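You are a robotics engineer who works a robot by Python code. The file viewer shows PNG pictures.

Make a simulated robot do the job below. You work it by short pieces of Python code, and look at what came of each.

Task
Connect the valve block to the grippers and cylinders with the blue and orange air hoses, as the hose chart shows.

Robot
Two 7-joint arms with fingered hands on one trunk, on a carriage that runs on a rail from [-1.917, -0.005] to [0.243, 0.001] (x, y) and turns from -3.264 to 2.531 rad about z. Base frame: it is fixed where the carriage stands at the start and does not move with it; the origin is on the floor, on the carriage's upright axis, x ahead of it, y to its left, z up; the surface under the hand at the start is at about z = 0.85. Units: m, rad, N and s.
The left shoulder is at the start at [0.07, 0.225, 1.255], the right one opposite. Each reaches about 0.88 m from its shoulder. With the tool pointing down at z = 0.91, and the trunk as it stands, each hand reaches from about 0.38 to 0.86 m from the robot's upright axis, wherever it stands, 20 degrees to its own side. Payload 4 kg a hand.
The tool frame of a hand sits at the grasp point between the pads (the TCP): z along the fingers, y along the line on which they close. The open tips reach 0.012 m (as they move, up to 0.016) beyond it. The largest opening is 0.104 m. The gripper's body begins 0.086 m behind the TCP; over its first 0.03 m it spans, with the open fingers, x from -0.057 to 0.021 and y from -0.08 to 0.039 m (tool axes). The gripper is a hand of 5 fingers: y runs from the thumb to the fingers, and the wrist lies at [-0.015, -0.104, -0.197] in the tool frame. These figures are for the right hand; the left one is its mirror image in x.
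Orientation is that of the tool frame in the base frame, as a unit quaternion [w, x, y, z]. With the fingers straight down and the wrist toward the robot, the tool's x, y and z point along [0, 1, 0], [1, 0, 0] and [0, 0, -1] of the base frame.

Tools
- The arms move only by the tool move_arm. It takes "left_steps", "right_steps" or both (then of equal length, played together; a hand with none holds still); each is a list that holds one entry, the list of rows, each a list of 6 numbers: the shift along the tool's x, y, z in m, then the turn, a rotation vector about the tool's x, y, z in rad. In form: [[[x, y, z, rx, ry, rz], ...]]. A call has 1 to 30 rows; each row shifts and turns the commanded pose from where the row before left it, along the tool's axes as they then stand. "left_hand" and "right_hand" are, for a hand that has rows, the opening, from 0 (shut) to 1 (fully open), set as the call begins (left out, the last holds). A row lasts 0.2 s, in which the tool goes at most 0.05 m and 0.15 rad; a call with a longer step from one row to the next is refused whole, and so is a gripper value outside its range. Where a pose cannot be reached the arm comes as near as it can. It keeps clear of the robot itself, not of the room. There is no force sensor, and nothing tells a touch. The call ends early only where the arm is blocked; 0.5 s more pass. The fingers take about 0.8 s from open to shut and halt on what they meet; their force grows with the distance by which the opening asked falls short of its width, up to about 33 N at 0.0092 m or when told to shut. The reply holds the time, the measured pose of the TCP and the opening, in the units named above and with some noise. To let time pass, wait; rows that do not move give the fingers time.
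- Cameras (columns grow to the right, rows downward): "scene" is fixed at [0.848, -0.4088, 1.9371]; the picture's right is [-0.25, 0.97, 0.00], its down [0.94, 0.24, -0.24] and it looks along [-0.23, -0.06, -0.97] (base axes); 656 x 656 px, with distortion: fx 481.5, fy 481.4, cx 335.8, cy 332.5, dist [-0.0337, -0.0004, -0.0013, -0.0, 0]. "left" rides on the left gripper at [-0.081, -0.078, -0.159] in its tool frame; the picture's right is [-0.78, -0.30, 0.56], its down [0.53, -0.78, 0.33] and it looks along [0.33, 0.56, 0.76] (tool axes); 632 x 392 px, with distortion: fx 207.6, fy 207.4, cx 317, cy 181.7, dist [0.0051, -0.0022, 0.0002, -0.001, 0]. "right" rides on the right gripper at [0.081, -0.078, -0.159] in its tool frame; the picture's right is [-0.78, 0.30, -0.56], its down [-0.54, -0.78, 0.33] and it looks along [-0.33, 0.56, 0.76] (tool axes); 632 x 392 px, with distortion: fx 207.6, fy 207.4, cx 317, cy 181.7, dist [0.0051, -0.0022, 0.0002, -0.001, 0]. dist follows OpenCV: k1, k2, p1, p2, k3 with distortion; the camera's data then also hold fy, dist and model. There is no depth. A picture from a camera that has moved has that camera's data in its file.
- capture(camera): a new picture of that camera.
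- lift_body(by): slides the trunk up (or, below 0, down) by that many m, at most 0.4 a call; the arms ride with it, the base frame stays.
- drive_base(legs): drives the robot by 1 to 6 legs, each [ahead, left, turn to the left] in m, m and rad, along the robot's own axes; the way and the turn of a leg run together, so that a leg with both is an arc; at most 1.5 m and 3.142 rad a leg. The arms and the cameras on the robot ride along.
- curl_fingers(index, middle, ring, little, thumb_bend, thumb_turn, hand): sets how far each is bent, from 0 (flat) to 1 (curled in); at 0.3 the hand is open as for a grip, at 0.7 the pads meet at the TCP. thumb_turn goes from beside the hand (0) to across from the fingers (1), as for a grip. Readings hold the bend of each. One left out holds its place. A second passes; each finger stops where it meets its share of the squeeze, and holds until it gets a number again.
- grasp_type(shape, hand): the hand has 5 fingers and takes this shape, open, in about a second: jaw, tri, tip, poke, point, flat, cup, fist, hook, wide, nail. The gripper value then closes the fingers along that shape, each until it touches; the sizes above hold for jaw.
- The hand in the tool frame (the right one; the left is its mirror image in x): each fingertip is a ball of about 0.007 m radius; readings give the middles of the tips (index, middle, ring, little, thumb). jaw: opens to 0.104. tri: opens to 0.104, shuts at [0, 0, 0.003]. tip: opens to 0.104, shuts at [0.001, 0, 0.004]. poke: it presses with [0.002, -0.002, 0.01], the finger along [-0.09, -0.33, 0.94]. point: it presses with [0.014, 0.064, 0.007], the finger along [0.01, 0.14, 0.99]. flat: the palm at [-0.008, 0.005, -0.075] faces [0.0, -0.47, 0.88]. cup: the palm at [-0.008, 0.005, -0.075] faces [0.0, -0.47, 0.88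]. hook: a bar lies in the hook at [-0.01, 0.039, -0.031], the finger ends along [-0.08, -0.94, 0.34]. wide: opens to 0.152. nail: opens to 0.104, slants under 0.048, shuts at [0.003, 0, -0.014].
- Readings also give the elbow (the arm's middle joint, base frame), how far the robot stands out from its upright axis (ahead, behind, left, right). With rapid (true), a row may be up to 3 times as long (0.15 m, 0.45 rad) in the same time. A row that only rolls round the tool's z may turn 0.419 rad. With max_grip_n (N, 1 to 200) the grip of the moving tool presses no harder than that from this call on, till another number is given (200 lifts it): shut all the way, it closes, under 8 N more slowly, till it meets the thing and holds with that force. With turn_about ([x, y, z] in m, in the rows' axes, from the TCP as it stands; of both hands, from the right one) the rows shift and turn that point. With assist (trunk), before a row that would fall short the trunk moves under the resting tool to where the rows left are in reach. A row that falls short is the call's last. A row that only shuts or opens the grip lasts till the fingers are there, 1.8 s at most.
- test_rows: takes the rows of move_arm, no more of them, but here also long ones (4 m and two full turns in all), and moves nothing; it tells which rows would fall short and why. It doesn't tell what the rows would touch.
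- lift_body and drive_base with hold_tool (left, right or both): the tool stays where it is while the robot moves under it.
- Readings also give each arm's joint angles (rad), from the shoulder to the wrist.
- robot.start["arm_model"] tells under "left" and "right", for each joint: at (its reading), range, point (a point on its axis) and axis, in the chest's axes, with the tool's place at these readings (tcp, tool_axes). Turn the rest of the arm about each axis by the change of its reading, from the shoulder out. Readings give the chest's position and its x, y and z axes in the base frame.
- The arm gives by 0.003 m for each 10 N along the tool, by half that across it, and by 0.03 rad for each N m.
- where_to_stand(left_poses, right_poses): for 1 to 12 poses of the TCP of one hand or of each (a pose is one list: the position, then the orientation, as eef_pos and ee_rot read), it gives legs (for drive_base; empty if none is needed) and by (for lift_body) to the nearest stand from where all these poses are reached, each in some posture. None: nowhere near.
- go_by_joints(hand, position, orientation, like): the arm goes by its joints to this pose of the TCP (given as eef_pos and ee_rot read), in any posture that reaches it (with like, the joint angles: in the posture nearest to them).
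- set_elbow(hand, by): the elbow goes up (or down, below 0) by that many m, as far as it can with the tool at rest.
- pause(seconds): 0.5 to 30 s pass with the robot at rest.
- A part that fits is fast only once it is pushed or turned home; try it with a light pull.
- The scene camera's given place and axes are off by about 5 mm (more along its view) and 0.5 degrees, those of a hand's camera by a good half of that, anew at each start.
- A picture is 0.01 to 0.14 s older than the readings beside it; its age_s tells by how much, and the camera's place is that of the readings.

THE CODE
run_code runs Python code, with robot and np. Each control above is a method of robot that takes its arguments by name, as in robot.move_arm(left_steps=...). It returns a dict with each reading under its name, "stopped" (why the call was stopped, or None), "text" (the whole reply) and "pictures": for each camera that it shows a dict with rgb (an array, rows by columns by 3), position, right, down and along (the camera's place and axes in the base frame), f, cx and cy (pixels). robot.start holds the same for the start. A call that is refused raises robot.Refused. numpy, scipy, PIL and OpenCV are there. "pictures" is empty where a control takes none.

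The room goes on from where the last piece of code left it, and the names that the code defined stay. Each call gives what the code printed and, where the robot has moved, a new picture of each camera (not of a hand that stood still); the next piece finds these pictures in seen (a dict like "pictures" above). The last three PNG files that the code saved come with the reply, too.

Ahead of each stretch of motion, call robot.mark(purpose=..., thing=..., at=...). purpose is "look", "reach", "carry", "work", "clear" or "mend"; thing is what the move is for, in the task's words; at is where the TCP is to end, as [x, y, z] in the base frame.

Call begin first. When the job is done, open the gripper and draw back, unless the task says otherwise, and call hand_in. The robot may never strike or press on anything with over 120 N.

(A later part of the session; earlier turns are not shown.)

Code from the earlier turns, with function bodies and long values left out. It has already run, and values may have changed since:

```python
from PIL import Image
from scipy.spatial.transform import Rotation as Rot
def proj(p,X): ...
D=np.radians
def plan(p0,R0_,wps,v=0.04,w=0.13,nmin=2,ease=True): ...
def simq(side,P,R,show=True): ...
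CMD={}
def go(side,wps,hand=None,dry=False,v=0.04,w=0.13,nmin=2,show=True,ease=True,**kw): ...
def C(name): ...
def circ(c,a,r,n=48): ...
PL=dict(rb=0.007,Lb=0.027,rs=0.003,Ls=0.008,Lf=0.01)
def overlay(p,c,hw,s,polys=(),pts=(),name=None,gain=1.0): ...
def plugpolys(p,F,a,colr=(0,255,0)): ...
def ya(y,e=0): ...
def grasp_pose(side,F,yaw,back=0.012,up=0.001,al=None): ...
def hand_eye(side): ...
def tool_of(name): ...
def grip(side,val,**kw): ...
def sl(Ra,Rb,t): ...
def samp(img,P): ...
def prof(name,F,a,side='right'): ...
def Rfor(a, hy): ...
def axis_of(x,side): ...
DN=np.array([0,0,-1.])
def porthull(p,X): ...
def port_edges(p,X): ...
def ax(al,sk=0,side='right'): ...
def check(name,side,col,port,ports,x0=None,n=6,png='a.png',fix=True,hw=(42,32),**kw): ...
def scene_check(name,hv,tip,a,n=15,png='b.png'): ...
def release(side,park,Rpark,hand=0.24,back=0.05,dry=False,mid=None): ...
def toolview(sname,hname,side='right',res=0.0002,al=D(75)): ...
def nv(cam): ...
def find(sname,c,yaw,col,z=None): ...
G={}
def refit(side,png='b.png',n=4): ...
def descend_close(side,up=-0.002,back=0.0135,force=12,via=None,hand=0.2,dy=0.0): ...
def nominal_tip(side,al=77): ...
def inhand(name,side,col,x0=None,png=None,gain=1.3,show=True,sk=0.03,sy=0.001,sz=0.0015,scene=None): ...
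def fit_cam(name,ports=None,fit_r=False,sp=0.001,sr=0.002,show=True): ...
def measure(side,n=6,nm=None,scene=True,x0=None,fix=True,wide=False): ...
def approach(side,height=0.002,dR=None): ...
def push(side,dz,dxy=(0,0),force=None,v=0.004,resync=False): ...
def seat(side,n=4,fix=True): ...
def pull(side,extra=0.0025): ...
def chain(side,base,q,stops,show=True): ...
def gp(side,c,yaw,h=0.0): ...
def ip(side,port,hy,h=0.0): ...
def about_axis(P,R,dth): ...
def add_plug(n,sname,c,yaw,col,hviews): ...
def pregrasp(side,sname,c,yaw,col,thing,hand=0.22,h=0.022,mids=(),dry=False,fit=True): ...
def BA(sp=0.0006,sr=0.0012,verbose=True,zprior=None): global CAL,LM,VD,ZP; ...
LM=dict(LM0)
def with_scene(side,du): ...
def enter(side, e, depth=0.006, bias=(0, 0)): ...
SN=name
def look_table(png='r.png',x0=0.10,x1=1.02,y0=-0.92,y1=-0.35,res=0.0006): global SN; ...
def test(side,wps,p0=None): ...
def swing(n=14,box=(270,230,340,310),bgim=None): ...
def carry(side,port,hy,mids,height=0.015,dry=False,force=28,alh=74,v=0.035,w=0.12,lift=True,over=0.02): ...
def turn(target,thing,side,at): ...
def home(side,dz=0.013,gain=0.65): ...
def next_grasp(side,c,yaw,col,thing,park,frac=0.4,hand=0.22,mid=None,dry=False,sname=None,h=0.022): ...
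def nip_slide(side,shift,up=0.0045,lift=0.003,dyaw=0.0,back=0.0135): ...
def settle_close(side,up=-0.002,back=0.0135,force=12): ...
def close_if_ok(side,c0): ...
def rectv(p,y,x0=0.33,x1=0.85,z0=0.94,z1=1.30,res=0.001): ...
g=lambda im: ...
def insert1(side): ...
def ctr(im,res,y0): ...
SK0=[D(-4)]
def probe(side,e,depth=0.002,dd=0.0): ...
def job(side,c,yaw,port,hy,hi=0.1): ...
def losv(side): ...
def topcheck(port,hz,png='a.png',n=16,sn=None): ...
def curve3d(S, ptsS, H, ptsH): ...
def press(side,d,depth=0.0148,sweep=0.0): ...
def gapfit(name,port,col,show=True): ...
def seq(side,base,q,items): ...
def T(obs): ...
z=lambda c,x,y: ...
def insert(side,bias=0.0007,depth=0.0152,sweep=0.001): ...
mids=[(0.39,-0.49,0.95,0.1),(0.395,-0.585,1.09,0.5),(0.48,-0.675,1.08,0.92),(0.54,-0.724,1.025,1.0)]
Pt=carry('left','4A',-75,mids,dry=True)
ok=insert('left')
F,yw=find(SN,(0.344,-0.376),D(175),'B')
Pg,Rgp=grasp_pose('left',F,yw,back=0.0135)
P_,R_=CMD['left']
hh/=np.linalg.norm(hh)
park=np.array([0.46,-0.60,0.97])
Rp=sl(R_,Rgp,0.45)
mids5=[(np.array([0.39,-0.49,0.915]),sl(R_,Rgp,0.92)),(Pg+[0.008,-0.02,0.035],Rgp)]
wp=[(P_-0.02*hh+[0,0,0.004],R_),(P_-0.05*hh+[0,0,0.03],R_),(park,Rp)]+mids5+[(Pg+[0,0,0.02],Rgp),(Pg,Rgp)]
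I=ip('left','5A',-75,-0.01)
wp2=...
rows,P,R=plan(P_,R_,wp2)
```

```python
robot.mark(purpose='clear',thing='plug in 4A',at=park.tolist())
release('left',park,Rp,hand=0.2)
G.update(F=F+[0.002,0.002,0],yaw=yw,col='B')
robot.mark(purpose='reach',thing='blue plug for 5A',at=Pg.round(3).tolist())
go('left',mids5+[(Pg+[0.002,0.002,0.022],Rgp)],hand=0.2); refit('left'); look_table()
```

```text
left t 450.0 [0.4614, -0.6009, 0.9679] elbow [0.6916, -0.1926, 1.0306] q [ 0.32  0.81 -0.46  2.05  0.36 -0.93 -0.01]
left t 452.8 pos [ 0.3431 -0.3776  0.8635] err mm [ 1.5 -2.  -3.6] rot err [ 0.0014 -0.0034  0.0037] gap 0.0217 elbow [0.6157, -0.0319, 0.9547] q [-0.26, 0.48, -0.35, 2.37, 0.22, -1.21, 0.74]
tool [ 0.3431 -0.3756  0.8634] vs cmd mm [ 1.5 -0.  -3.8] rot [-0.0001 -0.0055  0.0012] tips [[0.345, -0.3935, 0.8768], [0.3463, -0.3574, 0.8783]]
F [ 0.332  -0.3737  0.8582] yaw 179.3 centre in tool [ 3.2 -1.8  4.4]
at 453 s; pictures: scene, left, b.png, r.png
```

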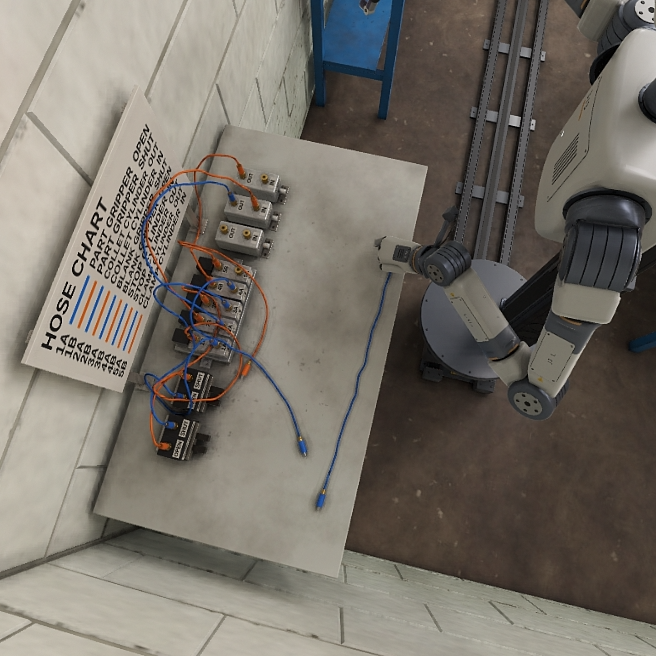

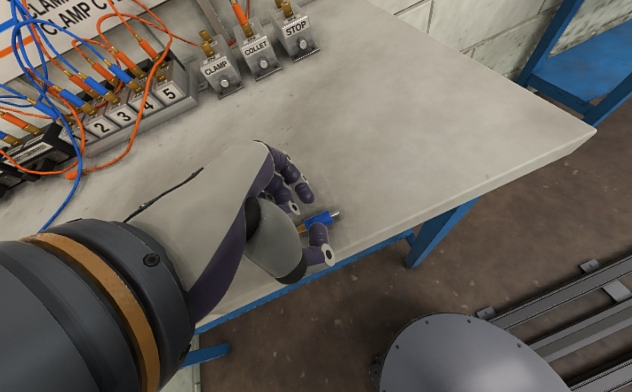

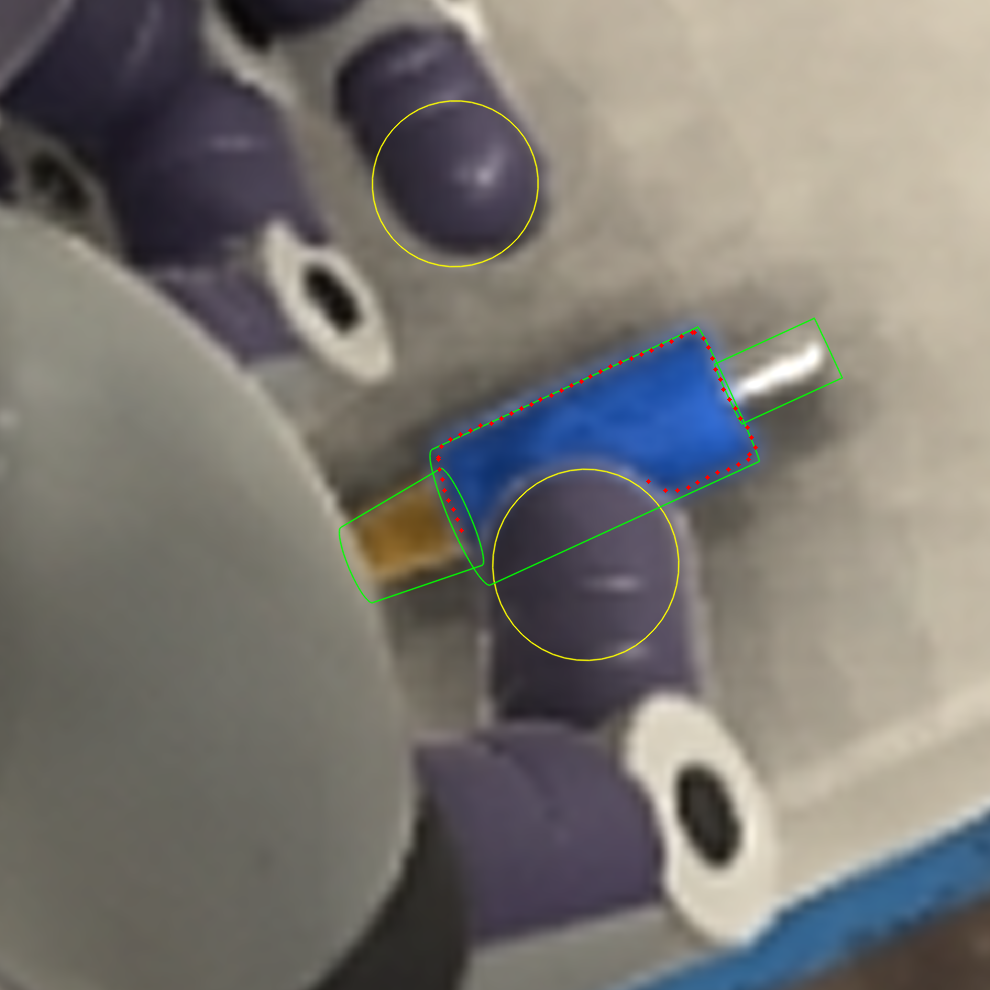

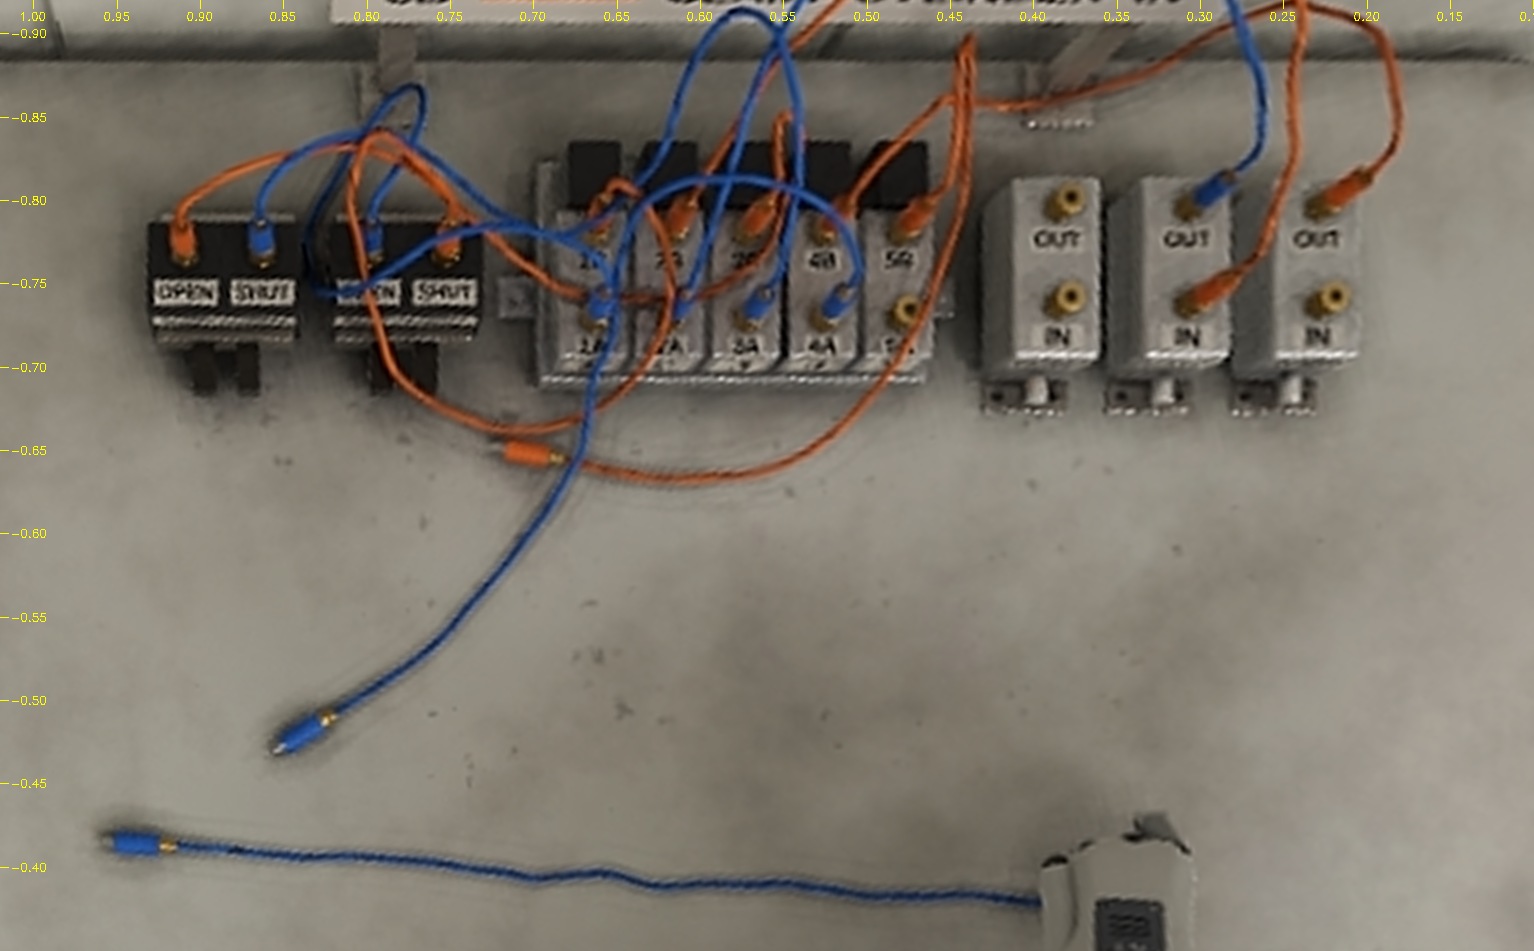

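```python
Pg,Rgp=grasp_pose('left',G['F'],G['yaw'],back=0.0135,up=-0.002)
descend_close('left',via=[(Pg+[0,0,0.010],Rgp)])
H=C('L173'); S=C(SN)
Image.fromarray(np.hstack([overlay(H,proj(H,LM['5A']),(35,35),9,[(proj(H,circ(LM['5A'],DN,0.0075)),(0,255,255))],gain=1.3),overlay(S,proj(S,LM['5A']),(21,21),15,[(proj(S,circ(LM['5A'],DN,0.0075)),(0,255,255))],gain=1.5)])).save('a.png')
print(proj(H,LM['5A']))
```

```text
left t 453.7 pos [ 0.3435 -0.3769  0.8451] err mm [ 0.4 -2.   3. ] rot err [-0.0017  0.0026  0.0029] gap 0.0215 elbow [0.6089, -0.0177, 0.9584] q [-0.3, 0.46, -0.35, 2.32, 0.16, -1.14, 0.76]
t 455.3 gap 0.0078 tips [[-0.005, 0.0086, -0.0143], [-0.0027, -0.0129, -0.0162]] pos [0.3434, -0.3768, 0.8447]
tool [ 0.3418 -0.3764  0.8431] vs cmd mm [-1.3 -1.5  0.9] rot [-0.0011  0.0043  0.0027] tips [[0.3419, -0.385, 0.8582], [0.345, -0.3635, 0.8592]]
F [ 0.3304 -0.3728  0.8582] yaw 173.9 centre in tool [ -4.1  -2.3 -14.6]
[333.06201824 151.21040297]
at 455 s; pictures: scene, left, b.png, a.png
```

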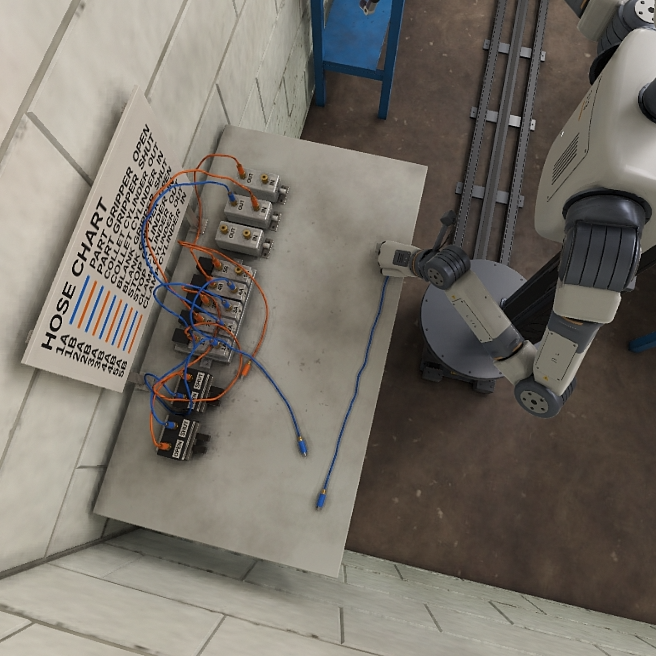

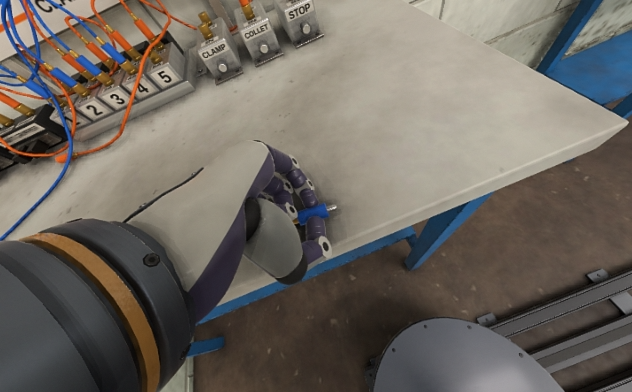

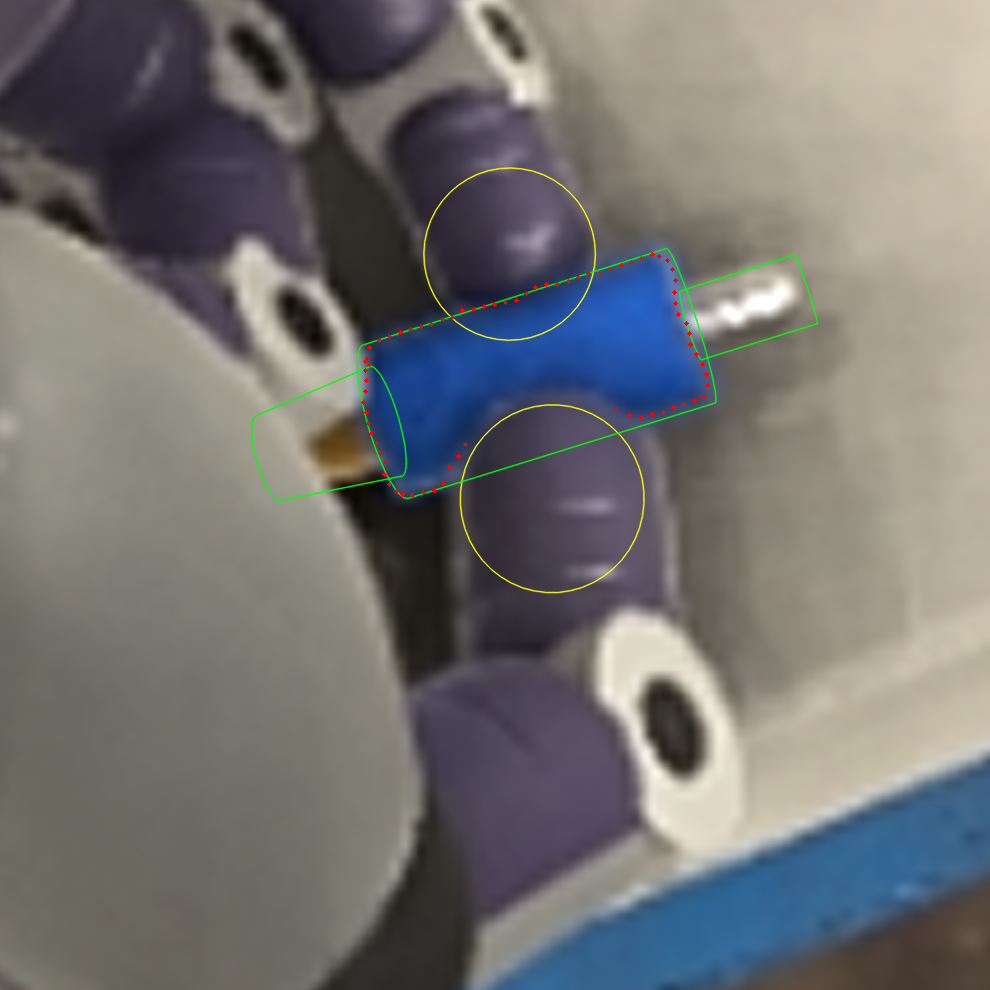

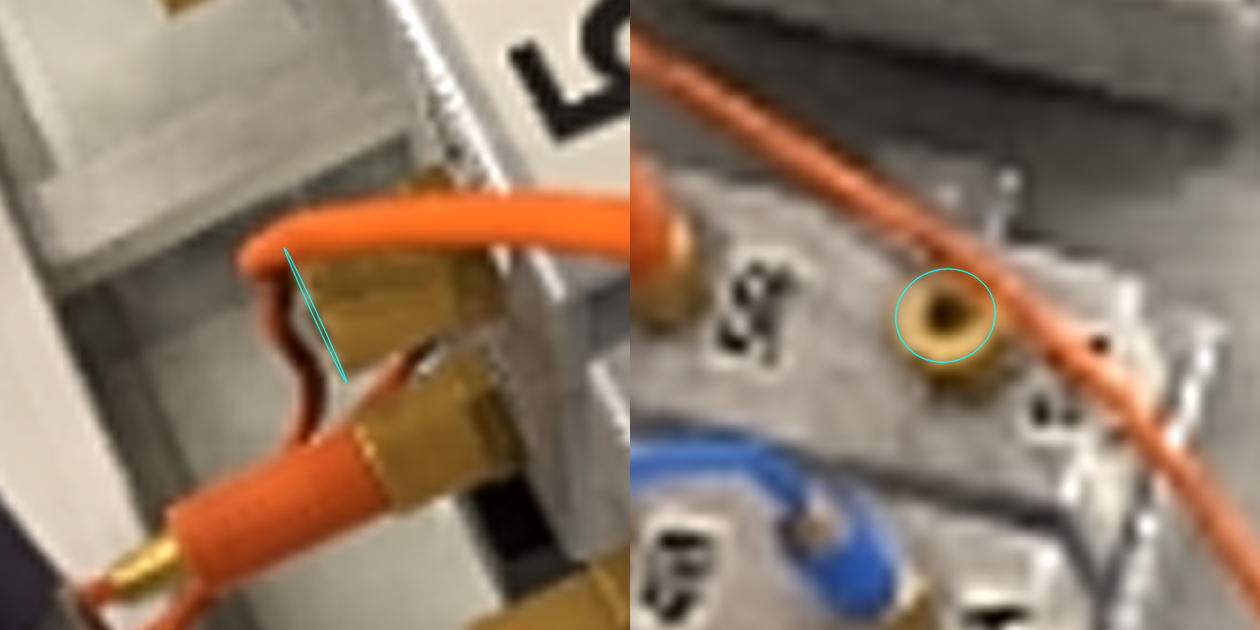

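```python
mids=[(0.332,-0.435,0.905,0.0),(0.30,-0.50,1.0,0.12),(0.29,-0.535,1.09,0.3),(0.40,-0.635,1.09,0.8),(0.492,-0.722,1.03,1.0)]
Pt=carry('left','5A',-76,mids,dry=True); print(Pt)
```

```text
sim q [ 0.69  0.9  -0.98  1.52 -0.11 -0.15 -0.18] margin 0.13 err 0.0000 min elbow z 0.946
24 rows: every row is in reach
[ 0.49765037 -0.73001302  0.95794292]
at 455 s; pictures: scene
```

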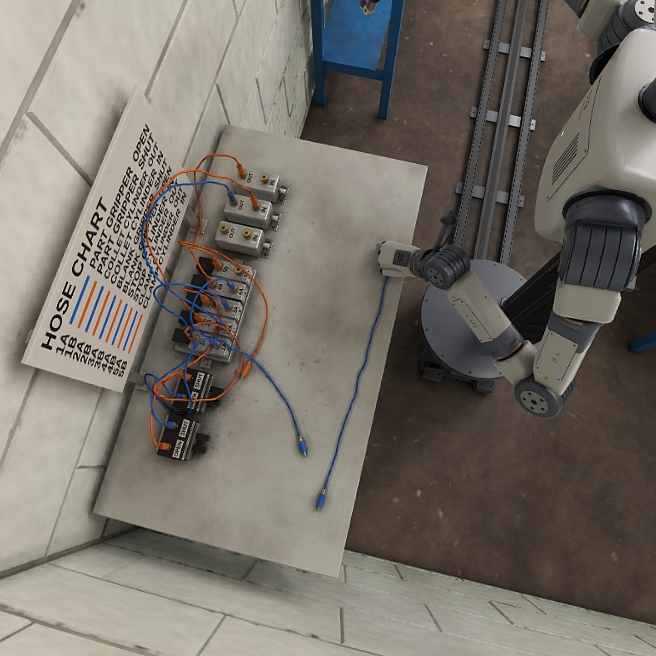

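```python
robot.mark(purpose='carry',thing='blue plug to 5A',at=Pt.round(3).tolist())
carry('left','5A',-76,mids)
e=measure('left',wide=True)
look_table()
```

```text
left t 460.8 pos [ 0.4981 -0.7309  0.9585] err mm [ 0.4 -0.9  0.6] rot err [0.0007 0.0009 0.0018] gap 0.0046 elbow [0.7004, -0.2433, 1.0702] q [0.62, 0.86, -0.84, 1.52, 0.3, -0.16, -0.67]
L180 cam fix [ 0.4 -1.5 -2.9 -1.8  0.6  2.7] bias 0.12 {'c3i': (31, 0.26), 'c2o': (13, 0.09), 'c2i': (9, 0.2), 'c1o': (27, 0.11), 'c1i': (34, 0.39), '5B': (10, 0.17), '4A': (13, 0.23), '3B': (23, 0.19), '3A': (12, 0.08), '2B': (43, 0.18), '2A': (28, 0.23)}
L180 centre [ -4.7  -2.  -11.4] alpha 96.5 skew 1.7 bias -0.49 tip [-26.8  -1.4 -13.9] tips [[-3.7, 8.2, -12.7], [-6.0, -13.5, -15.2]] axis [-0.122  0.365 -0.923] cost 14
tool vs cmd [-1.3 -1.2  3. ] | tip - port [-3.5  4.2 18.4] lateral -4.3 depth -3.4 gap 0.0046
at 461 s; pictures: scene, left, a.png, r.png
```

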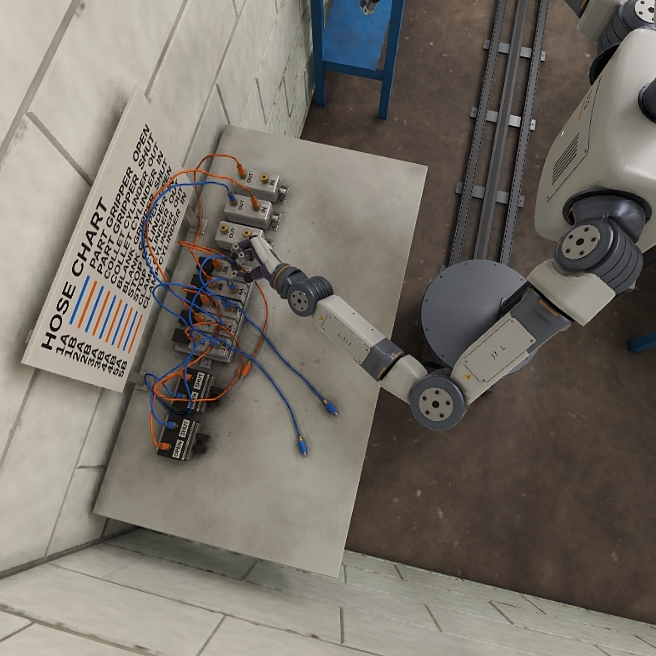

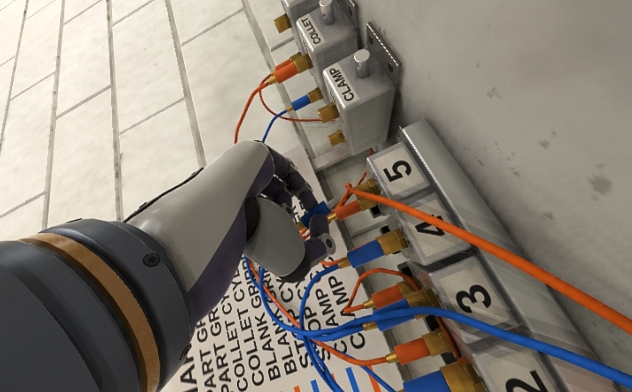

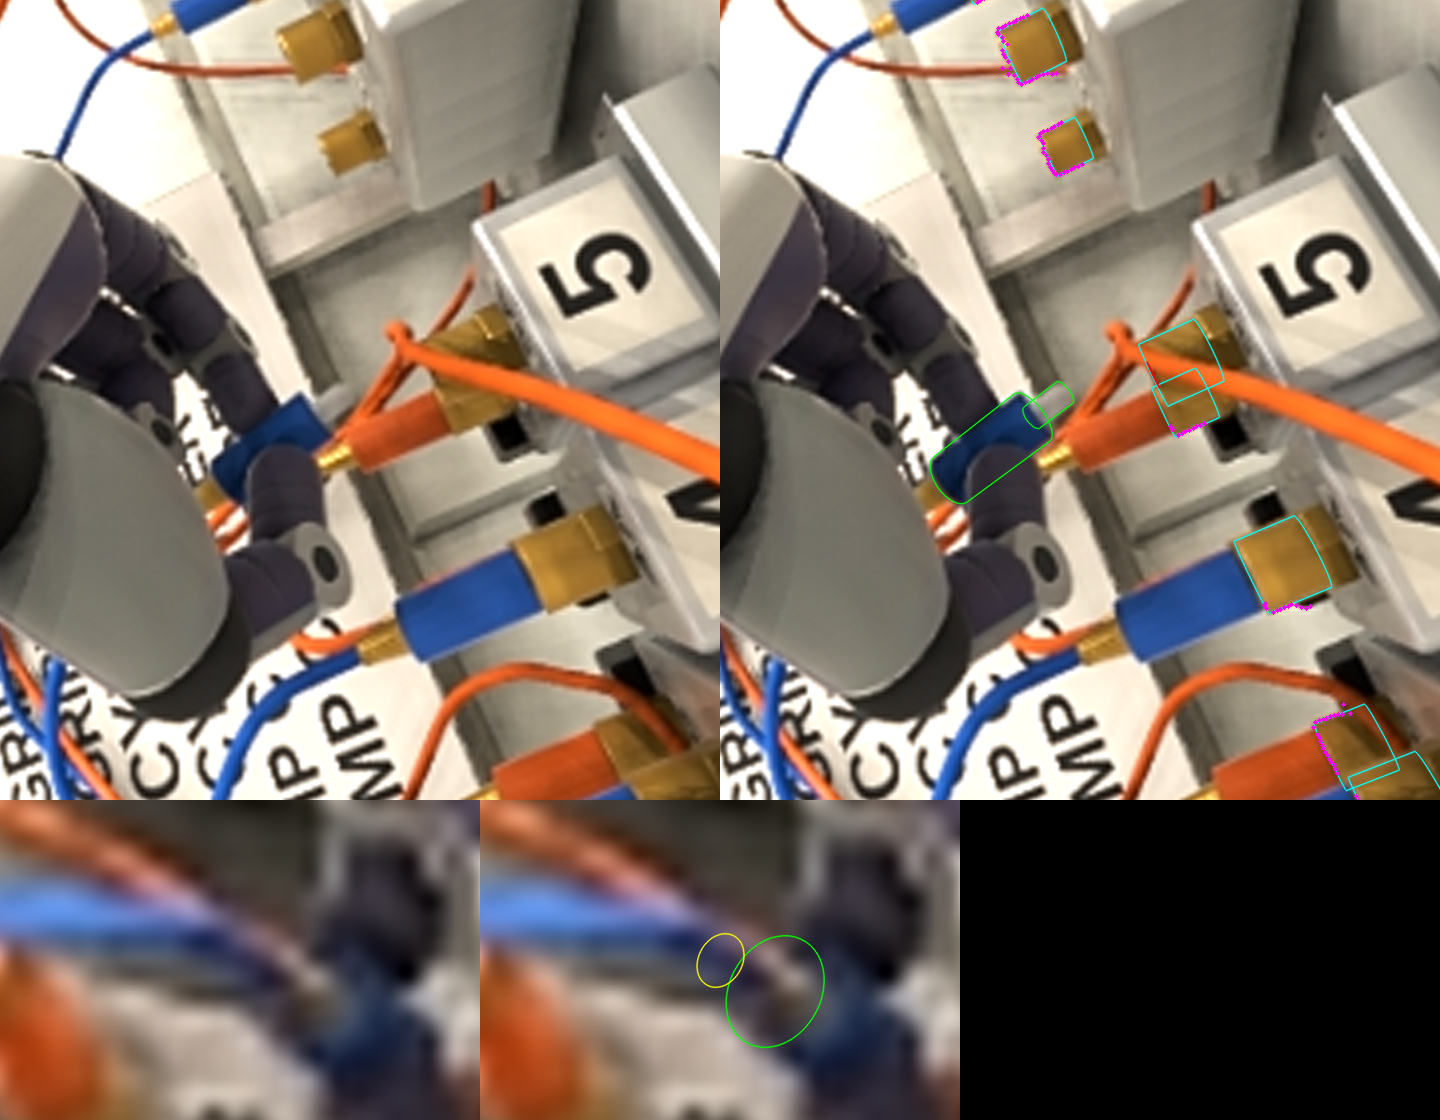

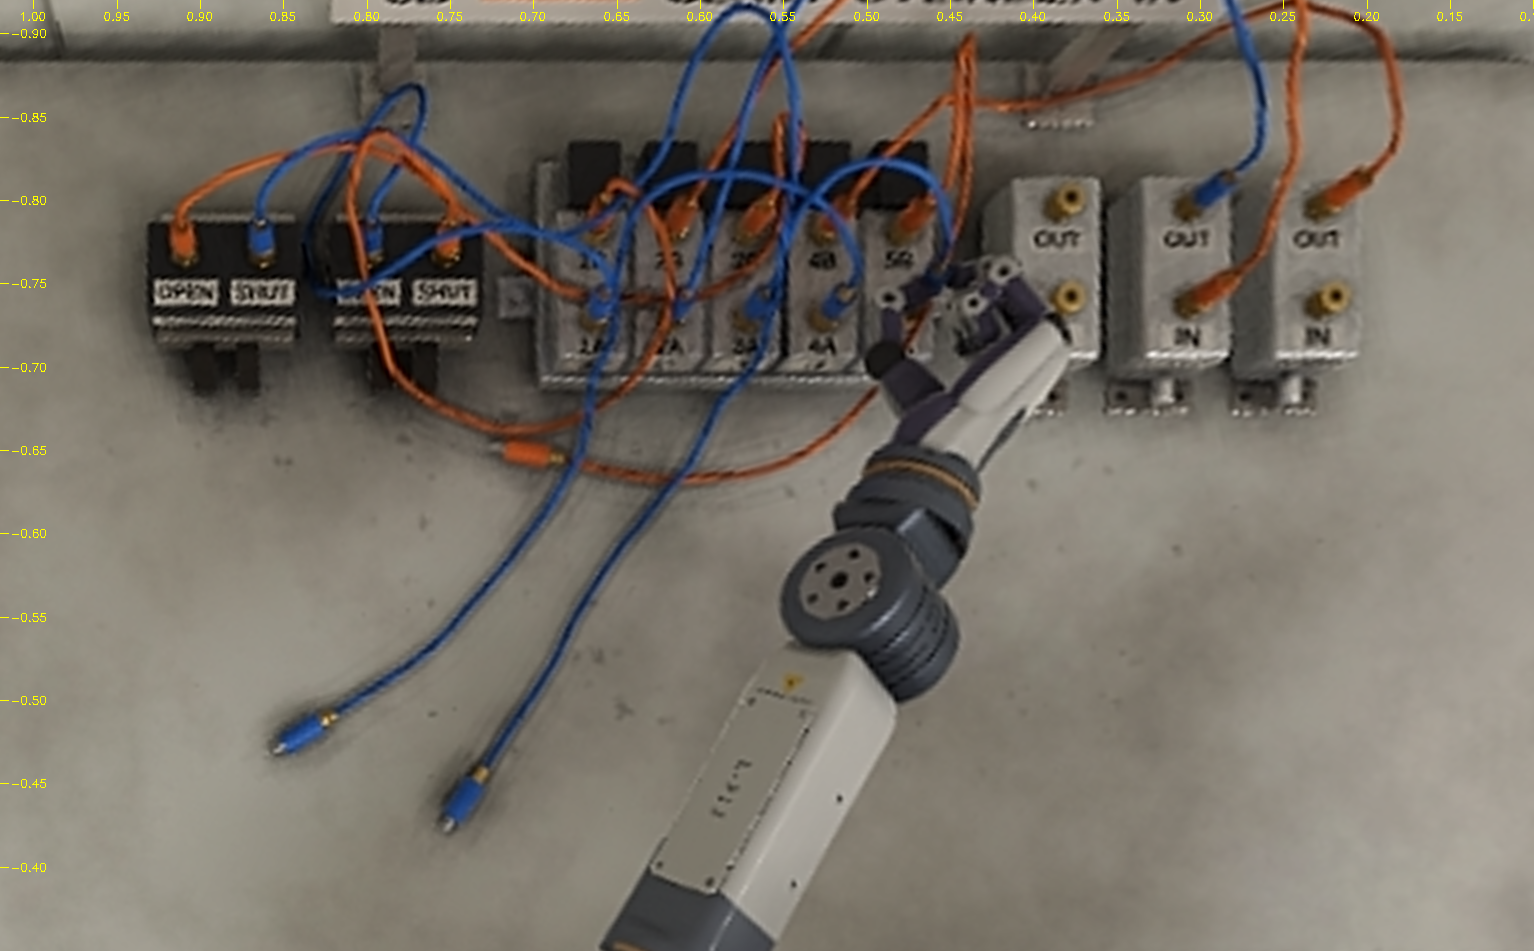

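```python
def skewscan(side,sks,col=None):
    col=col or G['col']; nm=G['view']; t_,R_=tool_of(nm); S=C(G['sview']); H=C(nm); outs=[]; o2=[]
    for sk in sks:
        SK0[0]=D(sk); x,tip,a,im=inhand(nm,side,col,None)
        F=tip-a*PL['Ls']; X=R_@(F-a*(PL['Lb']+PL['Lf']))+t_
        print(sk,'tip-port',((R_@tip+t_-LM[G['port']])*1e3).round(1),'top px',proj(S,X).round(2))
        outs.append(overlay(S,G['stop'],(9,8),18,[(proj(S,circ(R_@(F-a*PL['Lb'])+t_,R_@a,PL['rb'])),(0,255,0)),(proj(S,circ(X,R_@a,0.003)),(255,255,0))],gain=2.2))
        o2.append(overlay(H,proj(H,R_@(F-a*0.009)+t_) if not o2 else cc,(27,24),6,plugpolys(H,R_@F+t_,R_@a),gain=1.8)); 
        if len(o2)==1: cc=proj(H,R_@(F-a*0.009)+t_)
    SK0[0]=0
    Image.fromarray(np.vstack([np.hstack(outs),np.hstack(o2)])).save('a.png')
skewscan('left',(0,6,12,20))
```

```text
L180 centre [ -4.7  -2.  -11.4] alpha 96.5 skew 1.7 bias -0.49 tip [-26.8  -1.4 -13.9] tips [[-3.7, 8.2, -12.7], [-6.0, -13.5, -15.2]] axis [-0.122  0.365 -0.923] cost 14
0 tip-port [-3.5  4.2 18.4] top px [226.38 258.16]
L180 centre [ -4.5  -1.7 -10.7] alpha 89.2 skew 6.1 bias -0.49 tip [-26.6   0.7 -10.3] tips [[-3.7, 8.2, -12.7], [-6.0, -13.5, -15.2]] axis [-0.166  0.227 -0.96 ] cost 14
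6 tip-port [-4.7  0.4 17.6] top px [227.23 258.59]
L180 centre [ -4.8  -2.2 -11.4] alpha 79.0 skew 12.2 bias -0.43 tip [-26.2   2.5  -7.3] tips [[-3.7, 8.2, -12.7], [-6.0, -13.5, -15.2]] axis [-0.225  0.033 -0.974] cost 11
12 tip-port [-5.6 -3.  17.1] top px [229.38 259.79]
L180 centre [ -4.2  -2.6 -11.7] alpha 65.1 skew 19.8 bias -0.36 tip [-23.2   5.   -2.9] tips [[-3.7, 8.2, -12.7], [-6.0, -13.5, -15.2]] axis [-0.293 -0.223 -0.93 ] cost 13
20 tip-port [-6.8 -8.5 18.7] top px [231.88 261.27]
at 461 s; pictures: a.png
```

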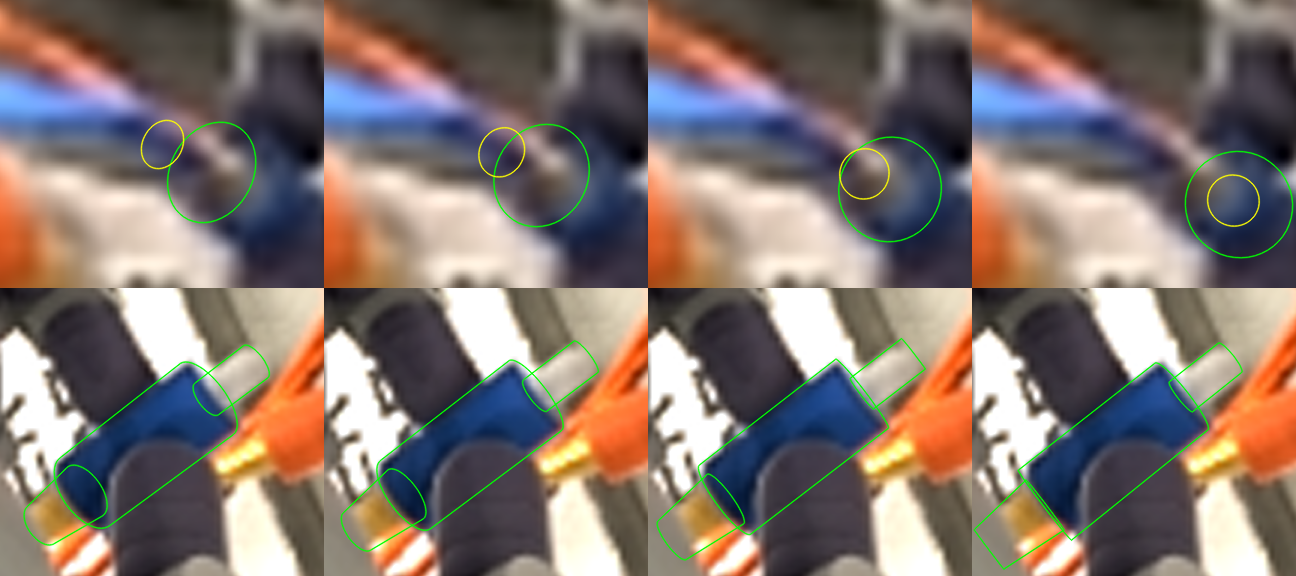

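```python
nm=G['view']; SK0[0]=D(11.5); x,tip,a,im=inhand(nm,'left','B',None); G.update(x=x,tip=tip,a=a)
t_,R_=tool_of(nm); ab=R_@a; rv=np.cross(ab,DN); dR=Rot.from_rotvec(0.82*rv/np.linalg.norm(rv)*np.arcsin(np.linalg.norm(rv))).as_matrix(); print(np.degrees(rv))
Rd=dR@R_; los,lat=losv('left'); Pt=LM['5A']+[0.001,0,0.006]-0.0007*los-Rd@tip; tip0=tip.copy()
CMD['left']=(t_,R_); test('left',[(Pt+[0,0,0.005],Rd),(Pt-[0,0,0.022],Rd)])
robot.mark(purpose='work',thing='push the blue plug into 5A',at=(Pt-[0,0,0.015]).round(3).tolist())
go('left',[(Pt+[0,0,0.006],sl(R_,Rd,0.7)),(Pt,Rd)],v=0.008,w=0.07,nmin=1)
e=measure('left',x0=G['x']); Image.open('a.png').save('b.png'); skewscan('left',(6,9,12,15))
```

```text
L180 centre [ -4.8  -2.1 -11.3] alpha 80.6 skew 11.4 bias -0.44 tip [-26.4   2.3  -7.8] tips [[-3.7, 8.2, -12.7], [-6.0, -13.5, -15.2]] axis [-0.219  0.063 -0.974] cost 11
[ -3.60377505 -12.53010832  -0.        ]
4 rows: every row is in reach
left t 462.6 pos [ 0.5003 -0.7271  0.9485] err mm [ 1.6 -0.3 -2.7] rot err [-0.0002  0.0033 -0.0019] gap 0.0048 elbow [0.6936, -0.2392, 1.0588] q [0.56, 0.83, -0.8, 1.53, 0.15, -0.22, -0.75]
L181 cam fix [-0.1 -0.  -2.9 -2.4 -0.2  3. ] bias 0.15 {'c3i': (29, 0.17), 'c2o': (13, 0.13), 'c2i': (9, 0.16), 'c1o': (27, 0.07), 'c1i': (32, 0.28), '5A': (19, 0.15), '4A': (24, 0.2), '3A': (10, 0.22), '2B': (24, 0.27), '2A': (34, 0.39), '1B': (17, 0.32)}
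L181 centre [ -4.   -2.5 -11.3] alpha 72.8 skew 9.4 bias -0.32 tip [-25.    1.2  -4.8] tips [[-3.5, 8.8, -13.4], [-4.7, -11.6, -15.2]] axis [ 0.024 -0.112 -0.993] cost 10
tool vs cmd [-0.1  0.3 -0.8] | tip - port [ 2.7 -1.9  6.2] lateral 3.1 depth 1.2 gap 0.0048
L181 centre [ -3.6  -2.  -10.6] alpha 76.0 skew 7.5 bias -0.36 tip [-25.    0.9  -5.3] tips [[-3.5, 8.8, -13.4], [-4.7, -11.6, -15.2]] axis [ 0.043 -0.05  -0.998] cost 10
6 tip-port [ 2.9 -1.4  6.3] top px [233.21 260.63]
L181 centre [ -3.9  -2.4 -11.1] alpha 74.3 skew 8.8 bias -0.32 tip [-25.1   1.   -5.2] tips [[-3.5, 8.8, -13.4], [-4.7, -11.6, -15.2]] axis [ 0.027 -0.085 -0.996] cost 8
9 tip-port [ 2.7 -1.5  6.2] top px [233.79 261.04]
L181 centre [ -4.   -2.6 -11.4] alpha 72.4 skew 10.0 bias -0.31 tip [-24.9   1.3  -4.8] tips [[-3.5, 8.8, -13.4], [-4.7, -11.6, -15.2]] axis [ 0.015 -0.121 -0.993] cost 10
12 tip-port [ 2.6 -2.   6.3] top px [234.27 261.34]
L181 centre [ -3.6  -2.8 -11.8] alpha 66.0 skew 13.2 bias -0.28 tip [-23.4   2.3  -3. ] tips [[-3.5, 8.8, -13.4], [-4.7, -11.6, -15.2]] axis [-0.017 -0.237 -0.971] cost 11
15 tip-port [ 1.9 -4.2  7.2] top px [235.48 261.97]
at 463 s; pictures: scene, left, b.png, a.png
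```

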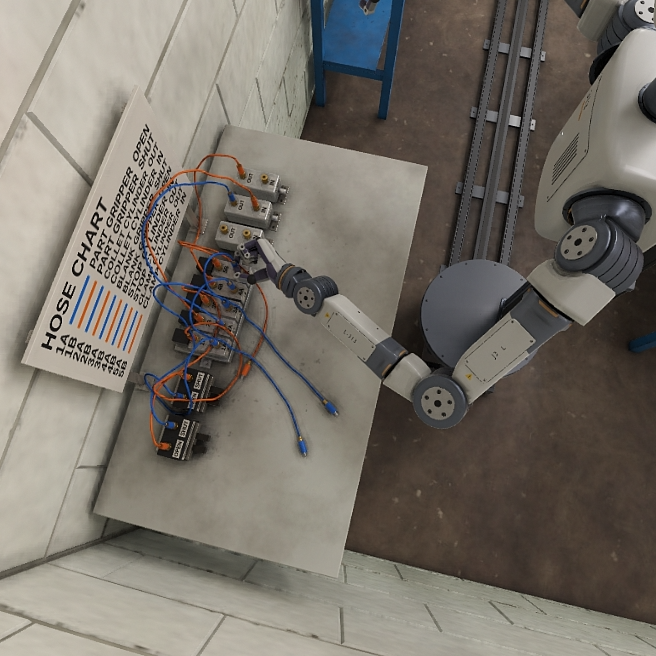

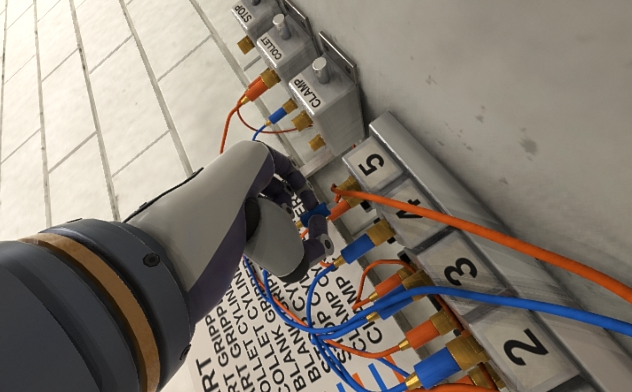

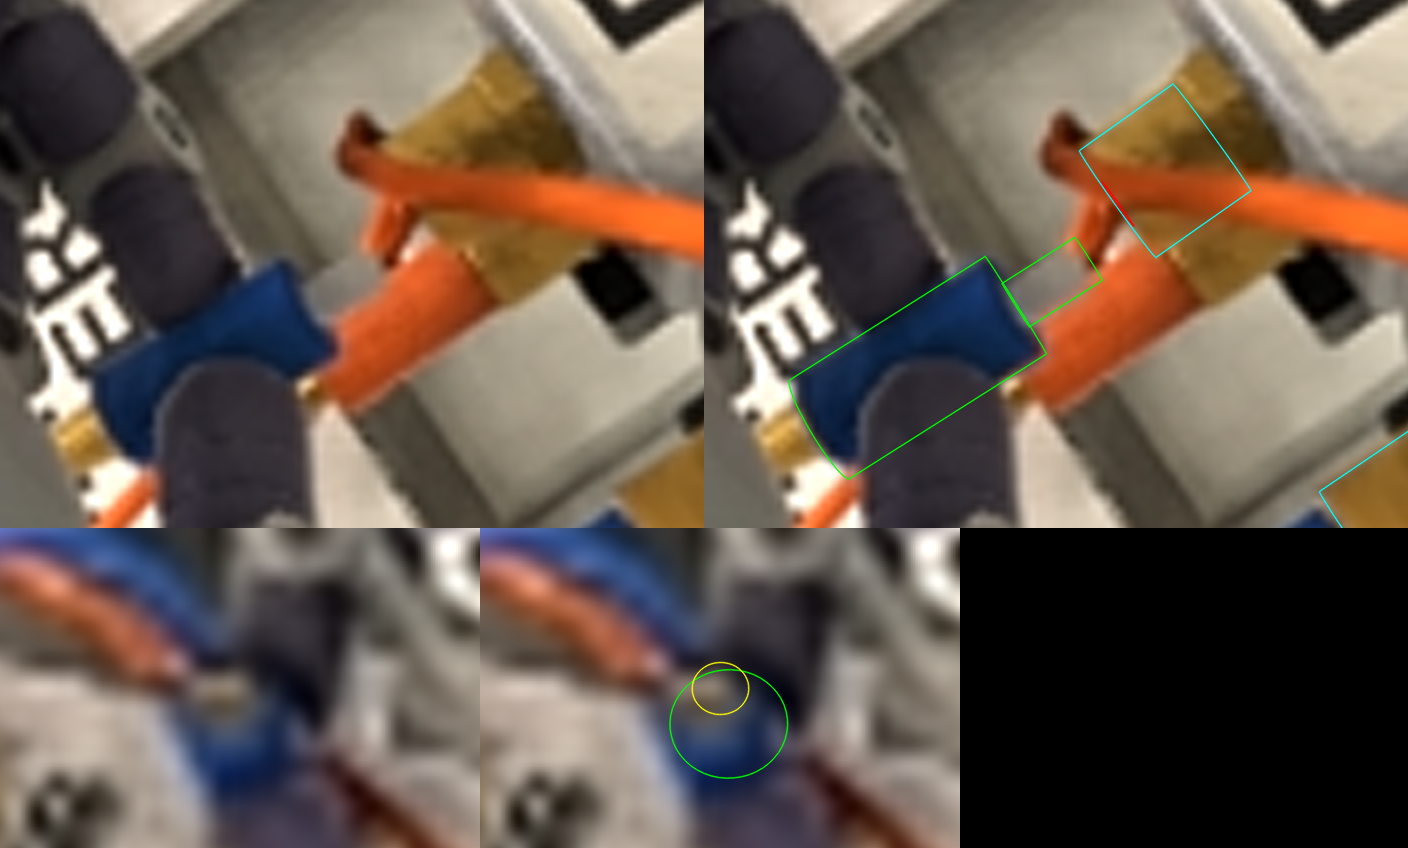

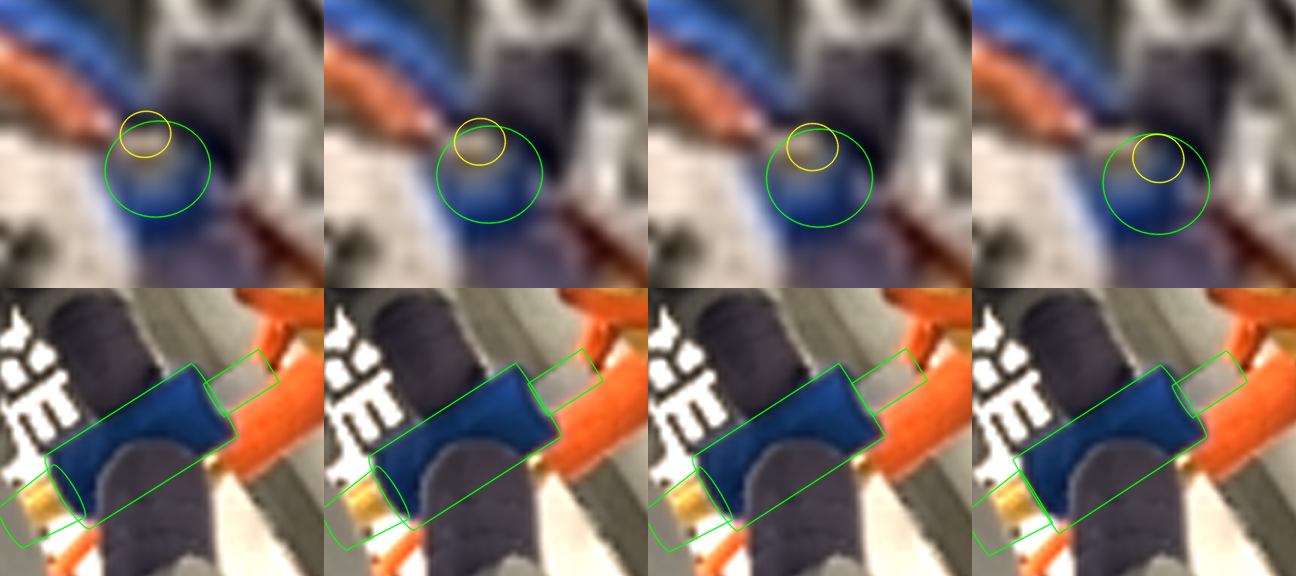

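```python
nm=G['view']; SK0[0]=D(6.5); x,tip,a,im=inhand(nm,'left','B',None); G.update(x=x,tip=tip,a=a)
t_,R_=tool_of(nm); ab=R_@a; rv=np.cross(ab,DN); dR=Rot.from_rotvec(0.7*rv).as_matrix(); print(np.degrees(rv))
Rd=dR@R_; los,lat=losv('left'); Pt=LM['5A']+[0,0,0.0028]-0.0005*los-Rd@tip; tip0=tip.copy()
CMD['left']=(t_,R_)
go('left',[(Pt,Rd)],v=0.004,w=0.05,nmin=2)
e=measure('left',x0=G['x']); t_,R_=tool_of(G['view']); los,lat=losv('left'); print('by last fit',(R_@tip0+t_-LM['5A'])@los*1e3)
```

```text
L181 centre [ -3.8  -2.1 -10.8] alpha 76.7 skew 7.4 bias -0.35 tip [-25.3   0.7  -5.7] tips [[-3.5, 8.8, -13.4], [-4.7, -11.6, -15.2]] axis [ 0.041 -0.038 -0.998] cost 8
[2.16306878 2.37059415 0.        ]
left t 463.6 pos [ 0.498  -0.7261  0.9452] err mm [ 1.5 -0.3 -1.6] rot err [-0.0014  0.005   0.0039] gap 0.0048 elbow [0.6962, -0.2395, 1.0618] q [0.58, 0.84, -0.82, 1.53, 0.19, -0.22, -0.73]
L182 cam fix [ 0.2  0.9 -3.6 -2.  -0.3  1.9] bias 0.15 {'c3i': (29, 0.2), 'c2o': (12, 0.12), 'c1o': (26, 0.11), 'c1i': (33, 0.23), '5A': (15, 0.3), '4A': (24, 0.21), '3B': (11, 0.29), '2B': (22, 0.21), '2A': (32, 0.29)}
L182 centre [ -3.8  -1.9 -10.9] alpha 77.4 skew 6.0 bias -0.45 tip [-25.4   0.4  -6. ] tips [[-3.5, 8.8, -13.4], [-4.7, -11.6, -15.2]] axis [ 0.031  0.007 -0.999] cost 13
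tool vs cmd [ 0.1  1.1 -0.6] | tip - port [0.4 2.1 2.2] lateral -0.1 depth -2.1 gap 0.0048
by last fit -1.5922783500101987
at 464 s; pictures: scene, left, a.png
```

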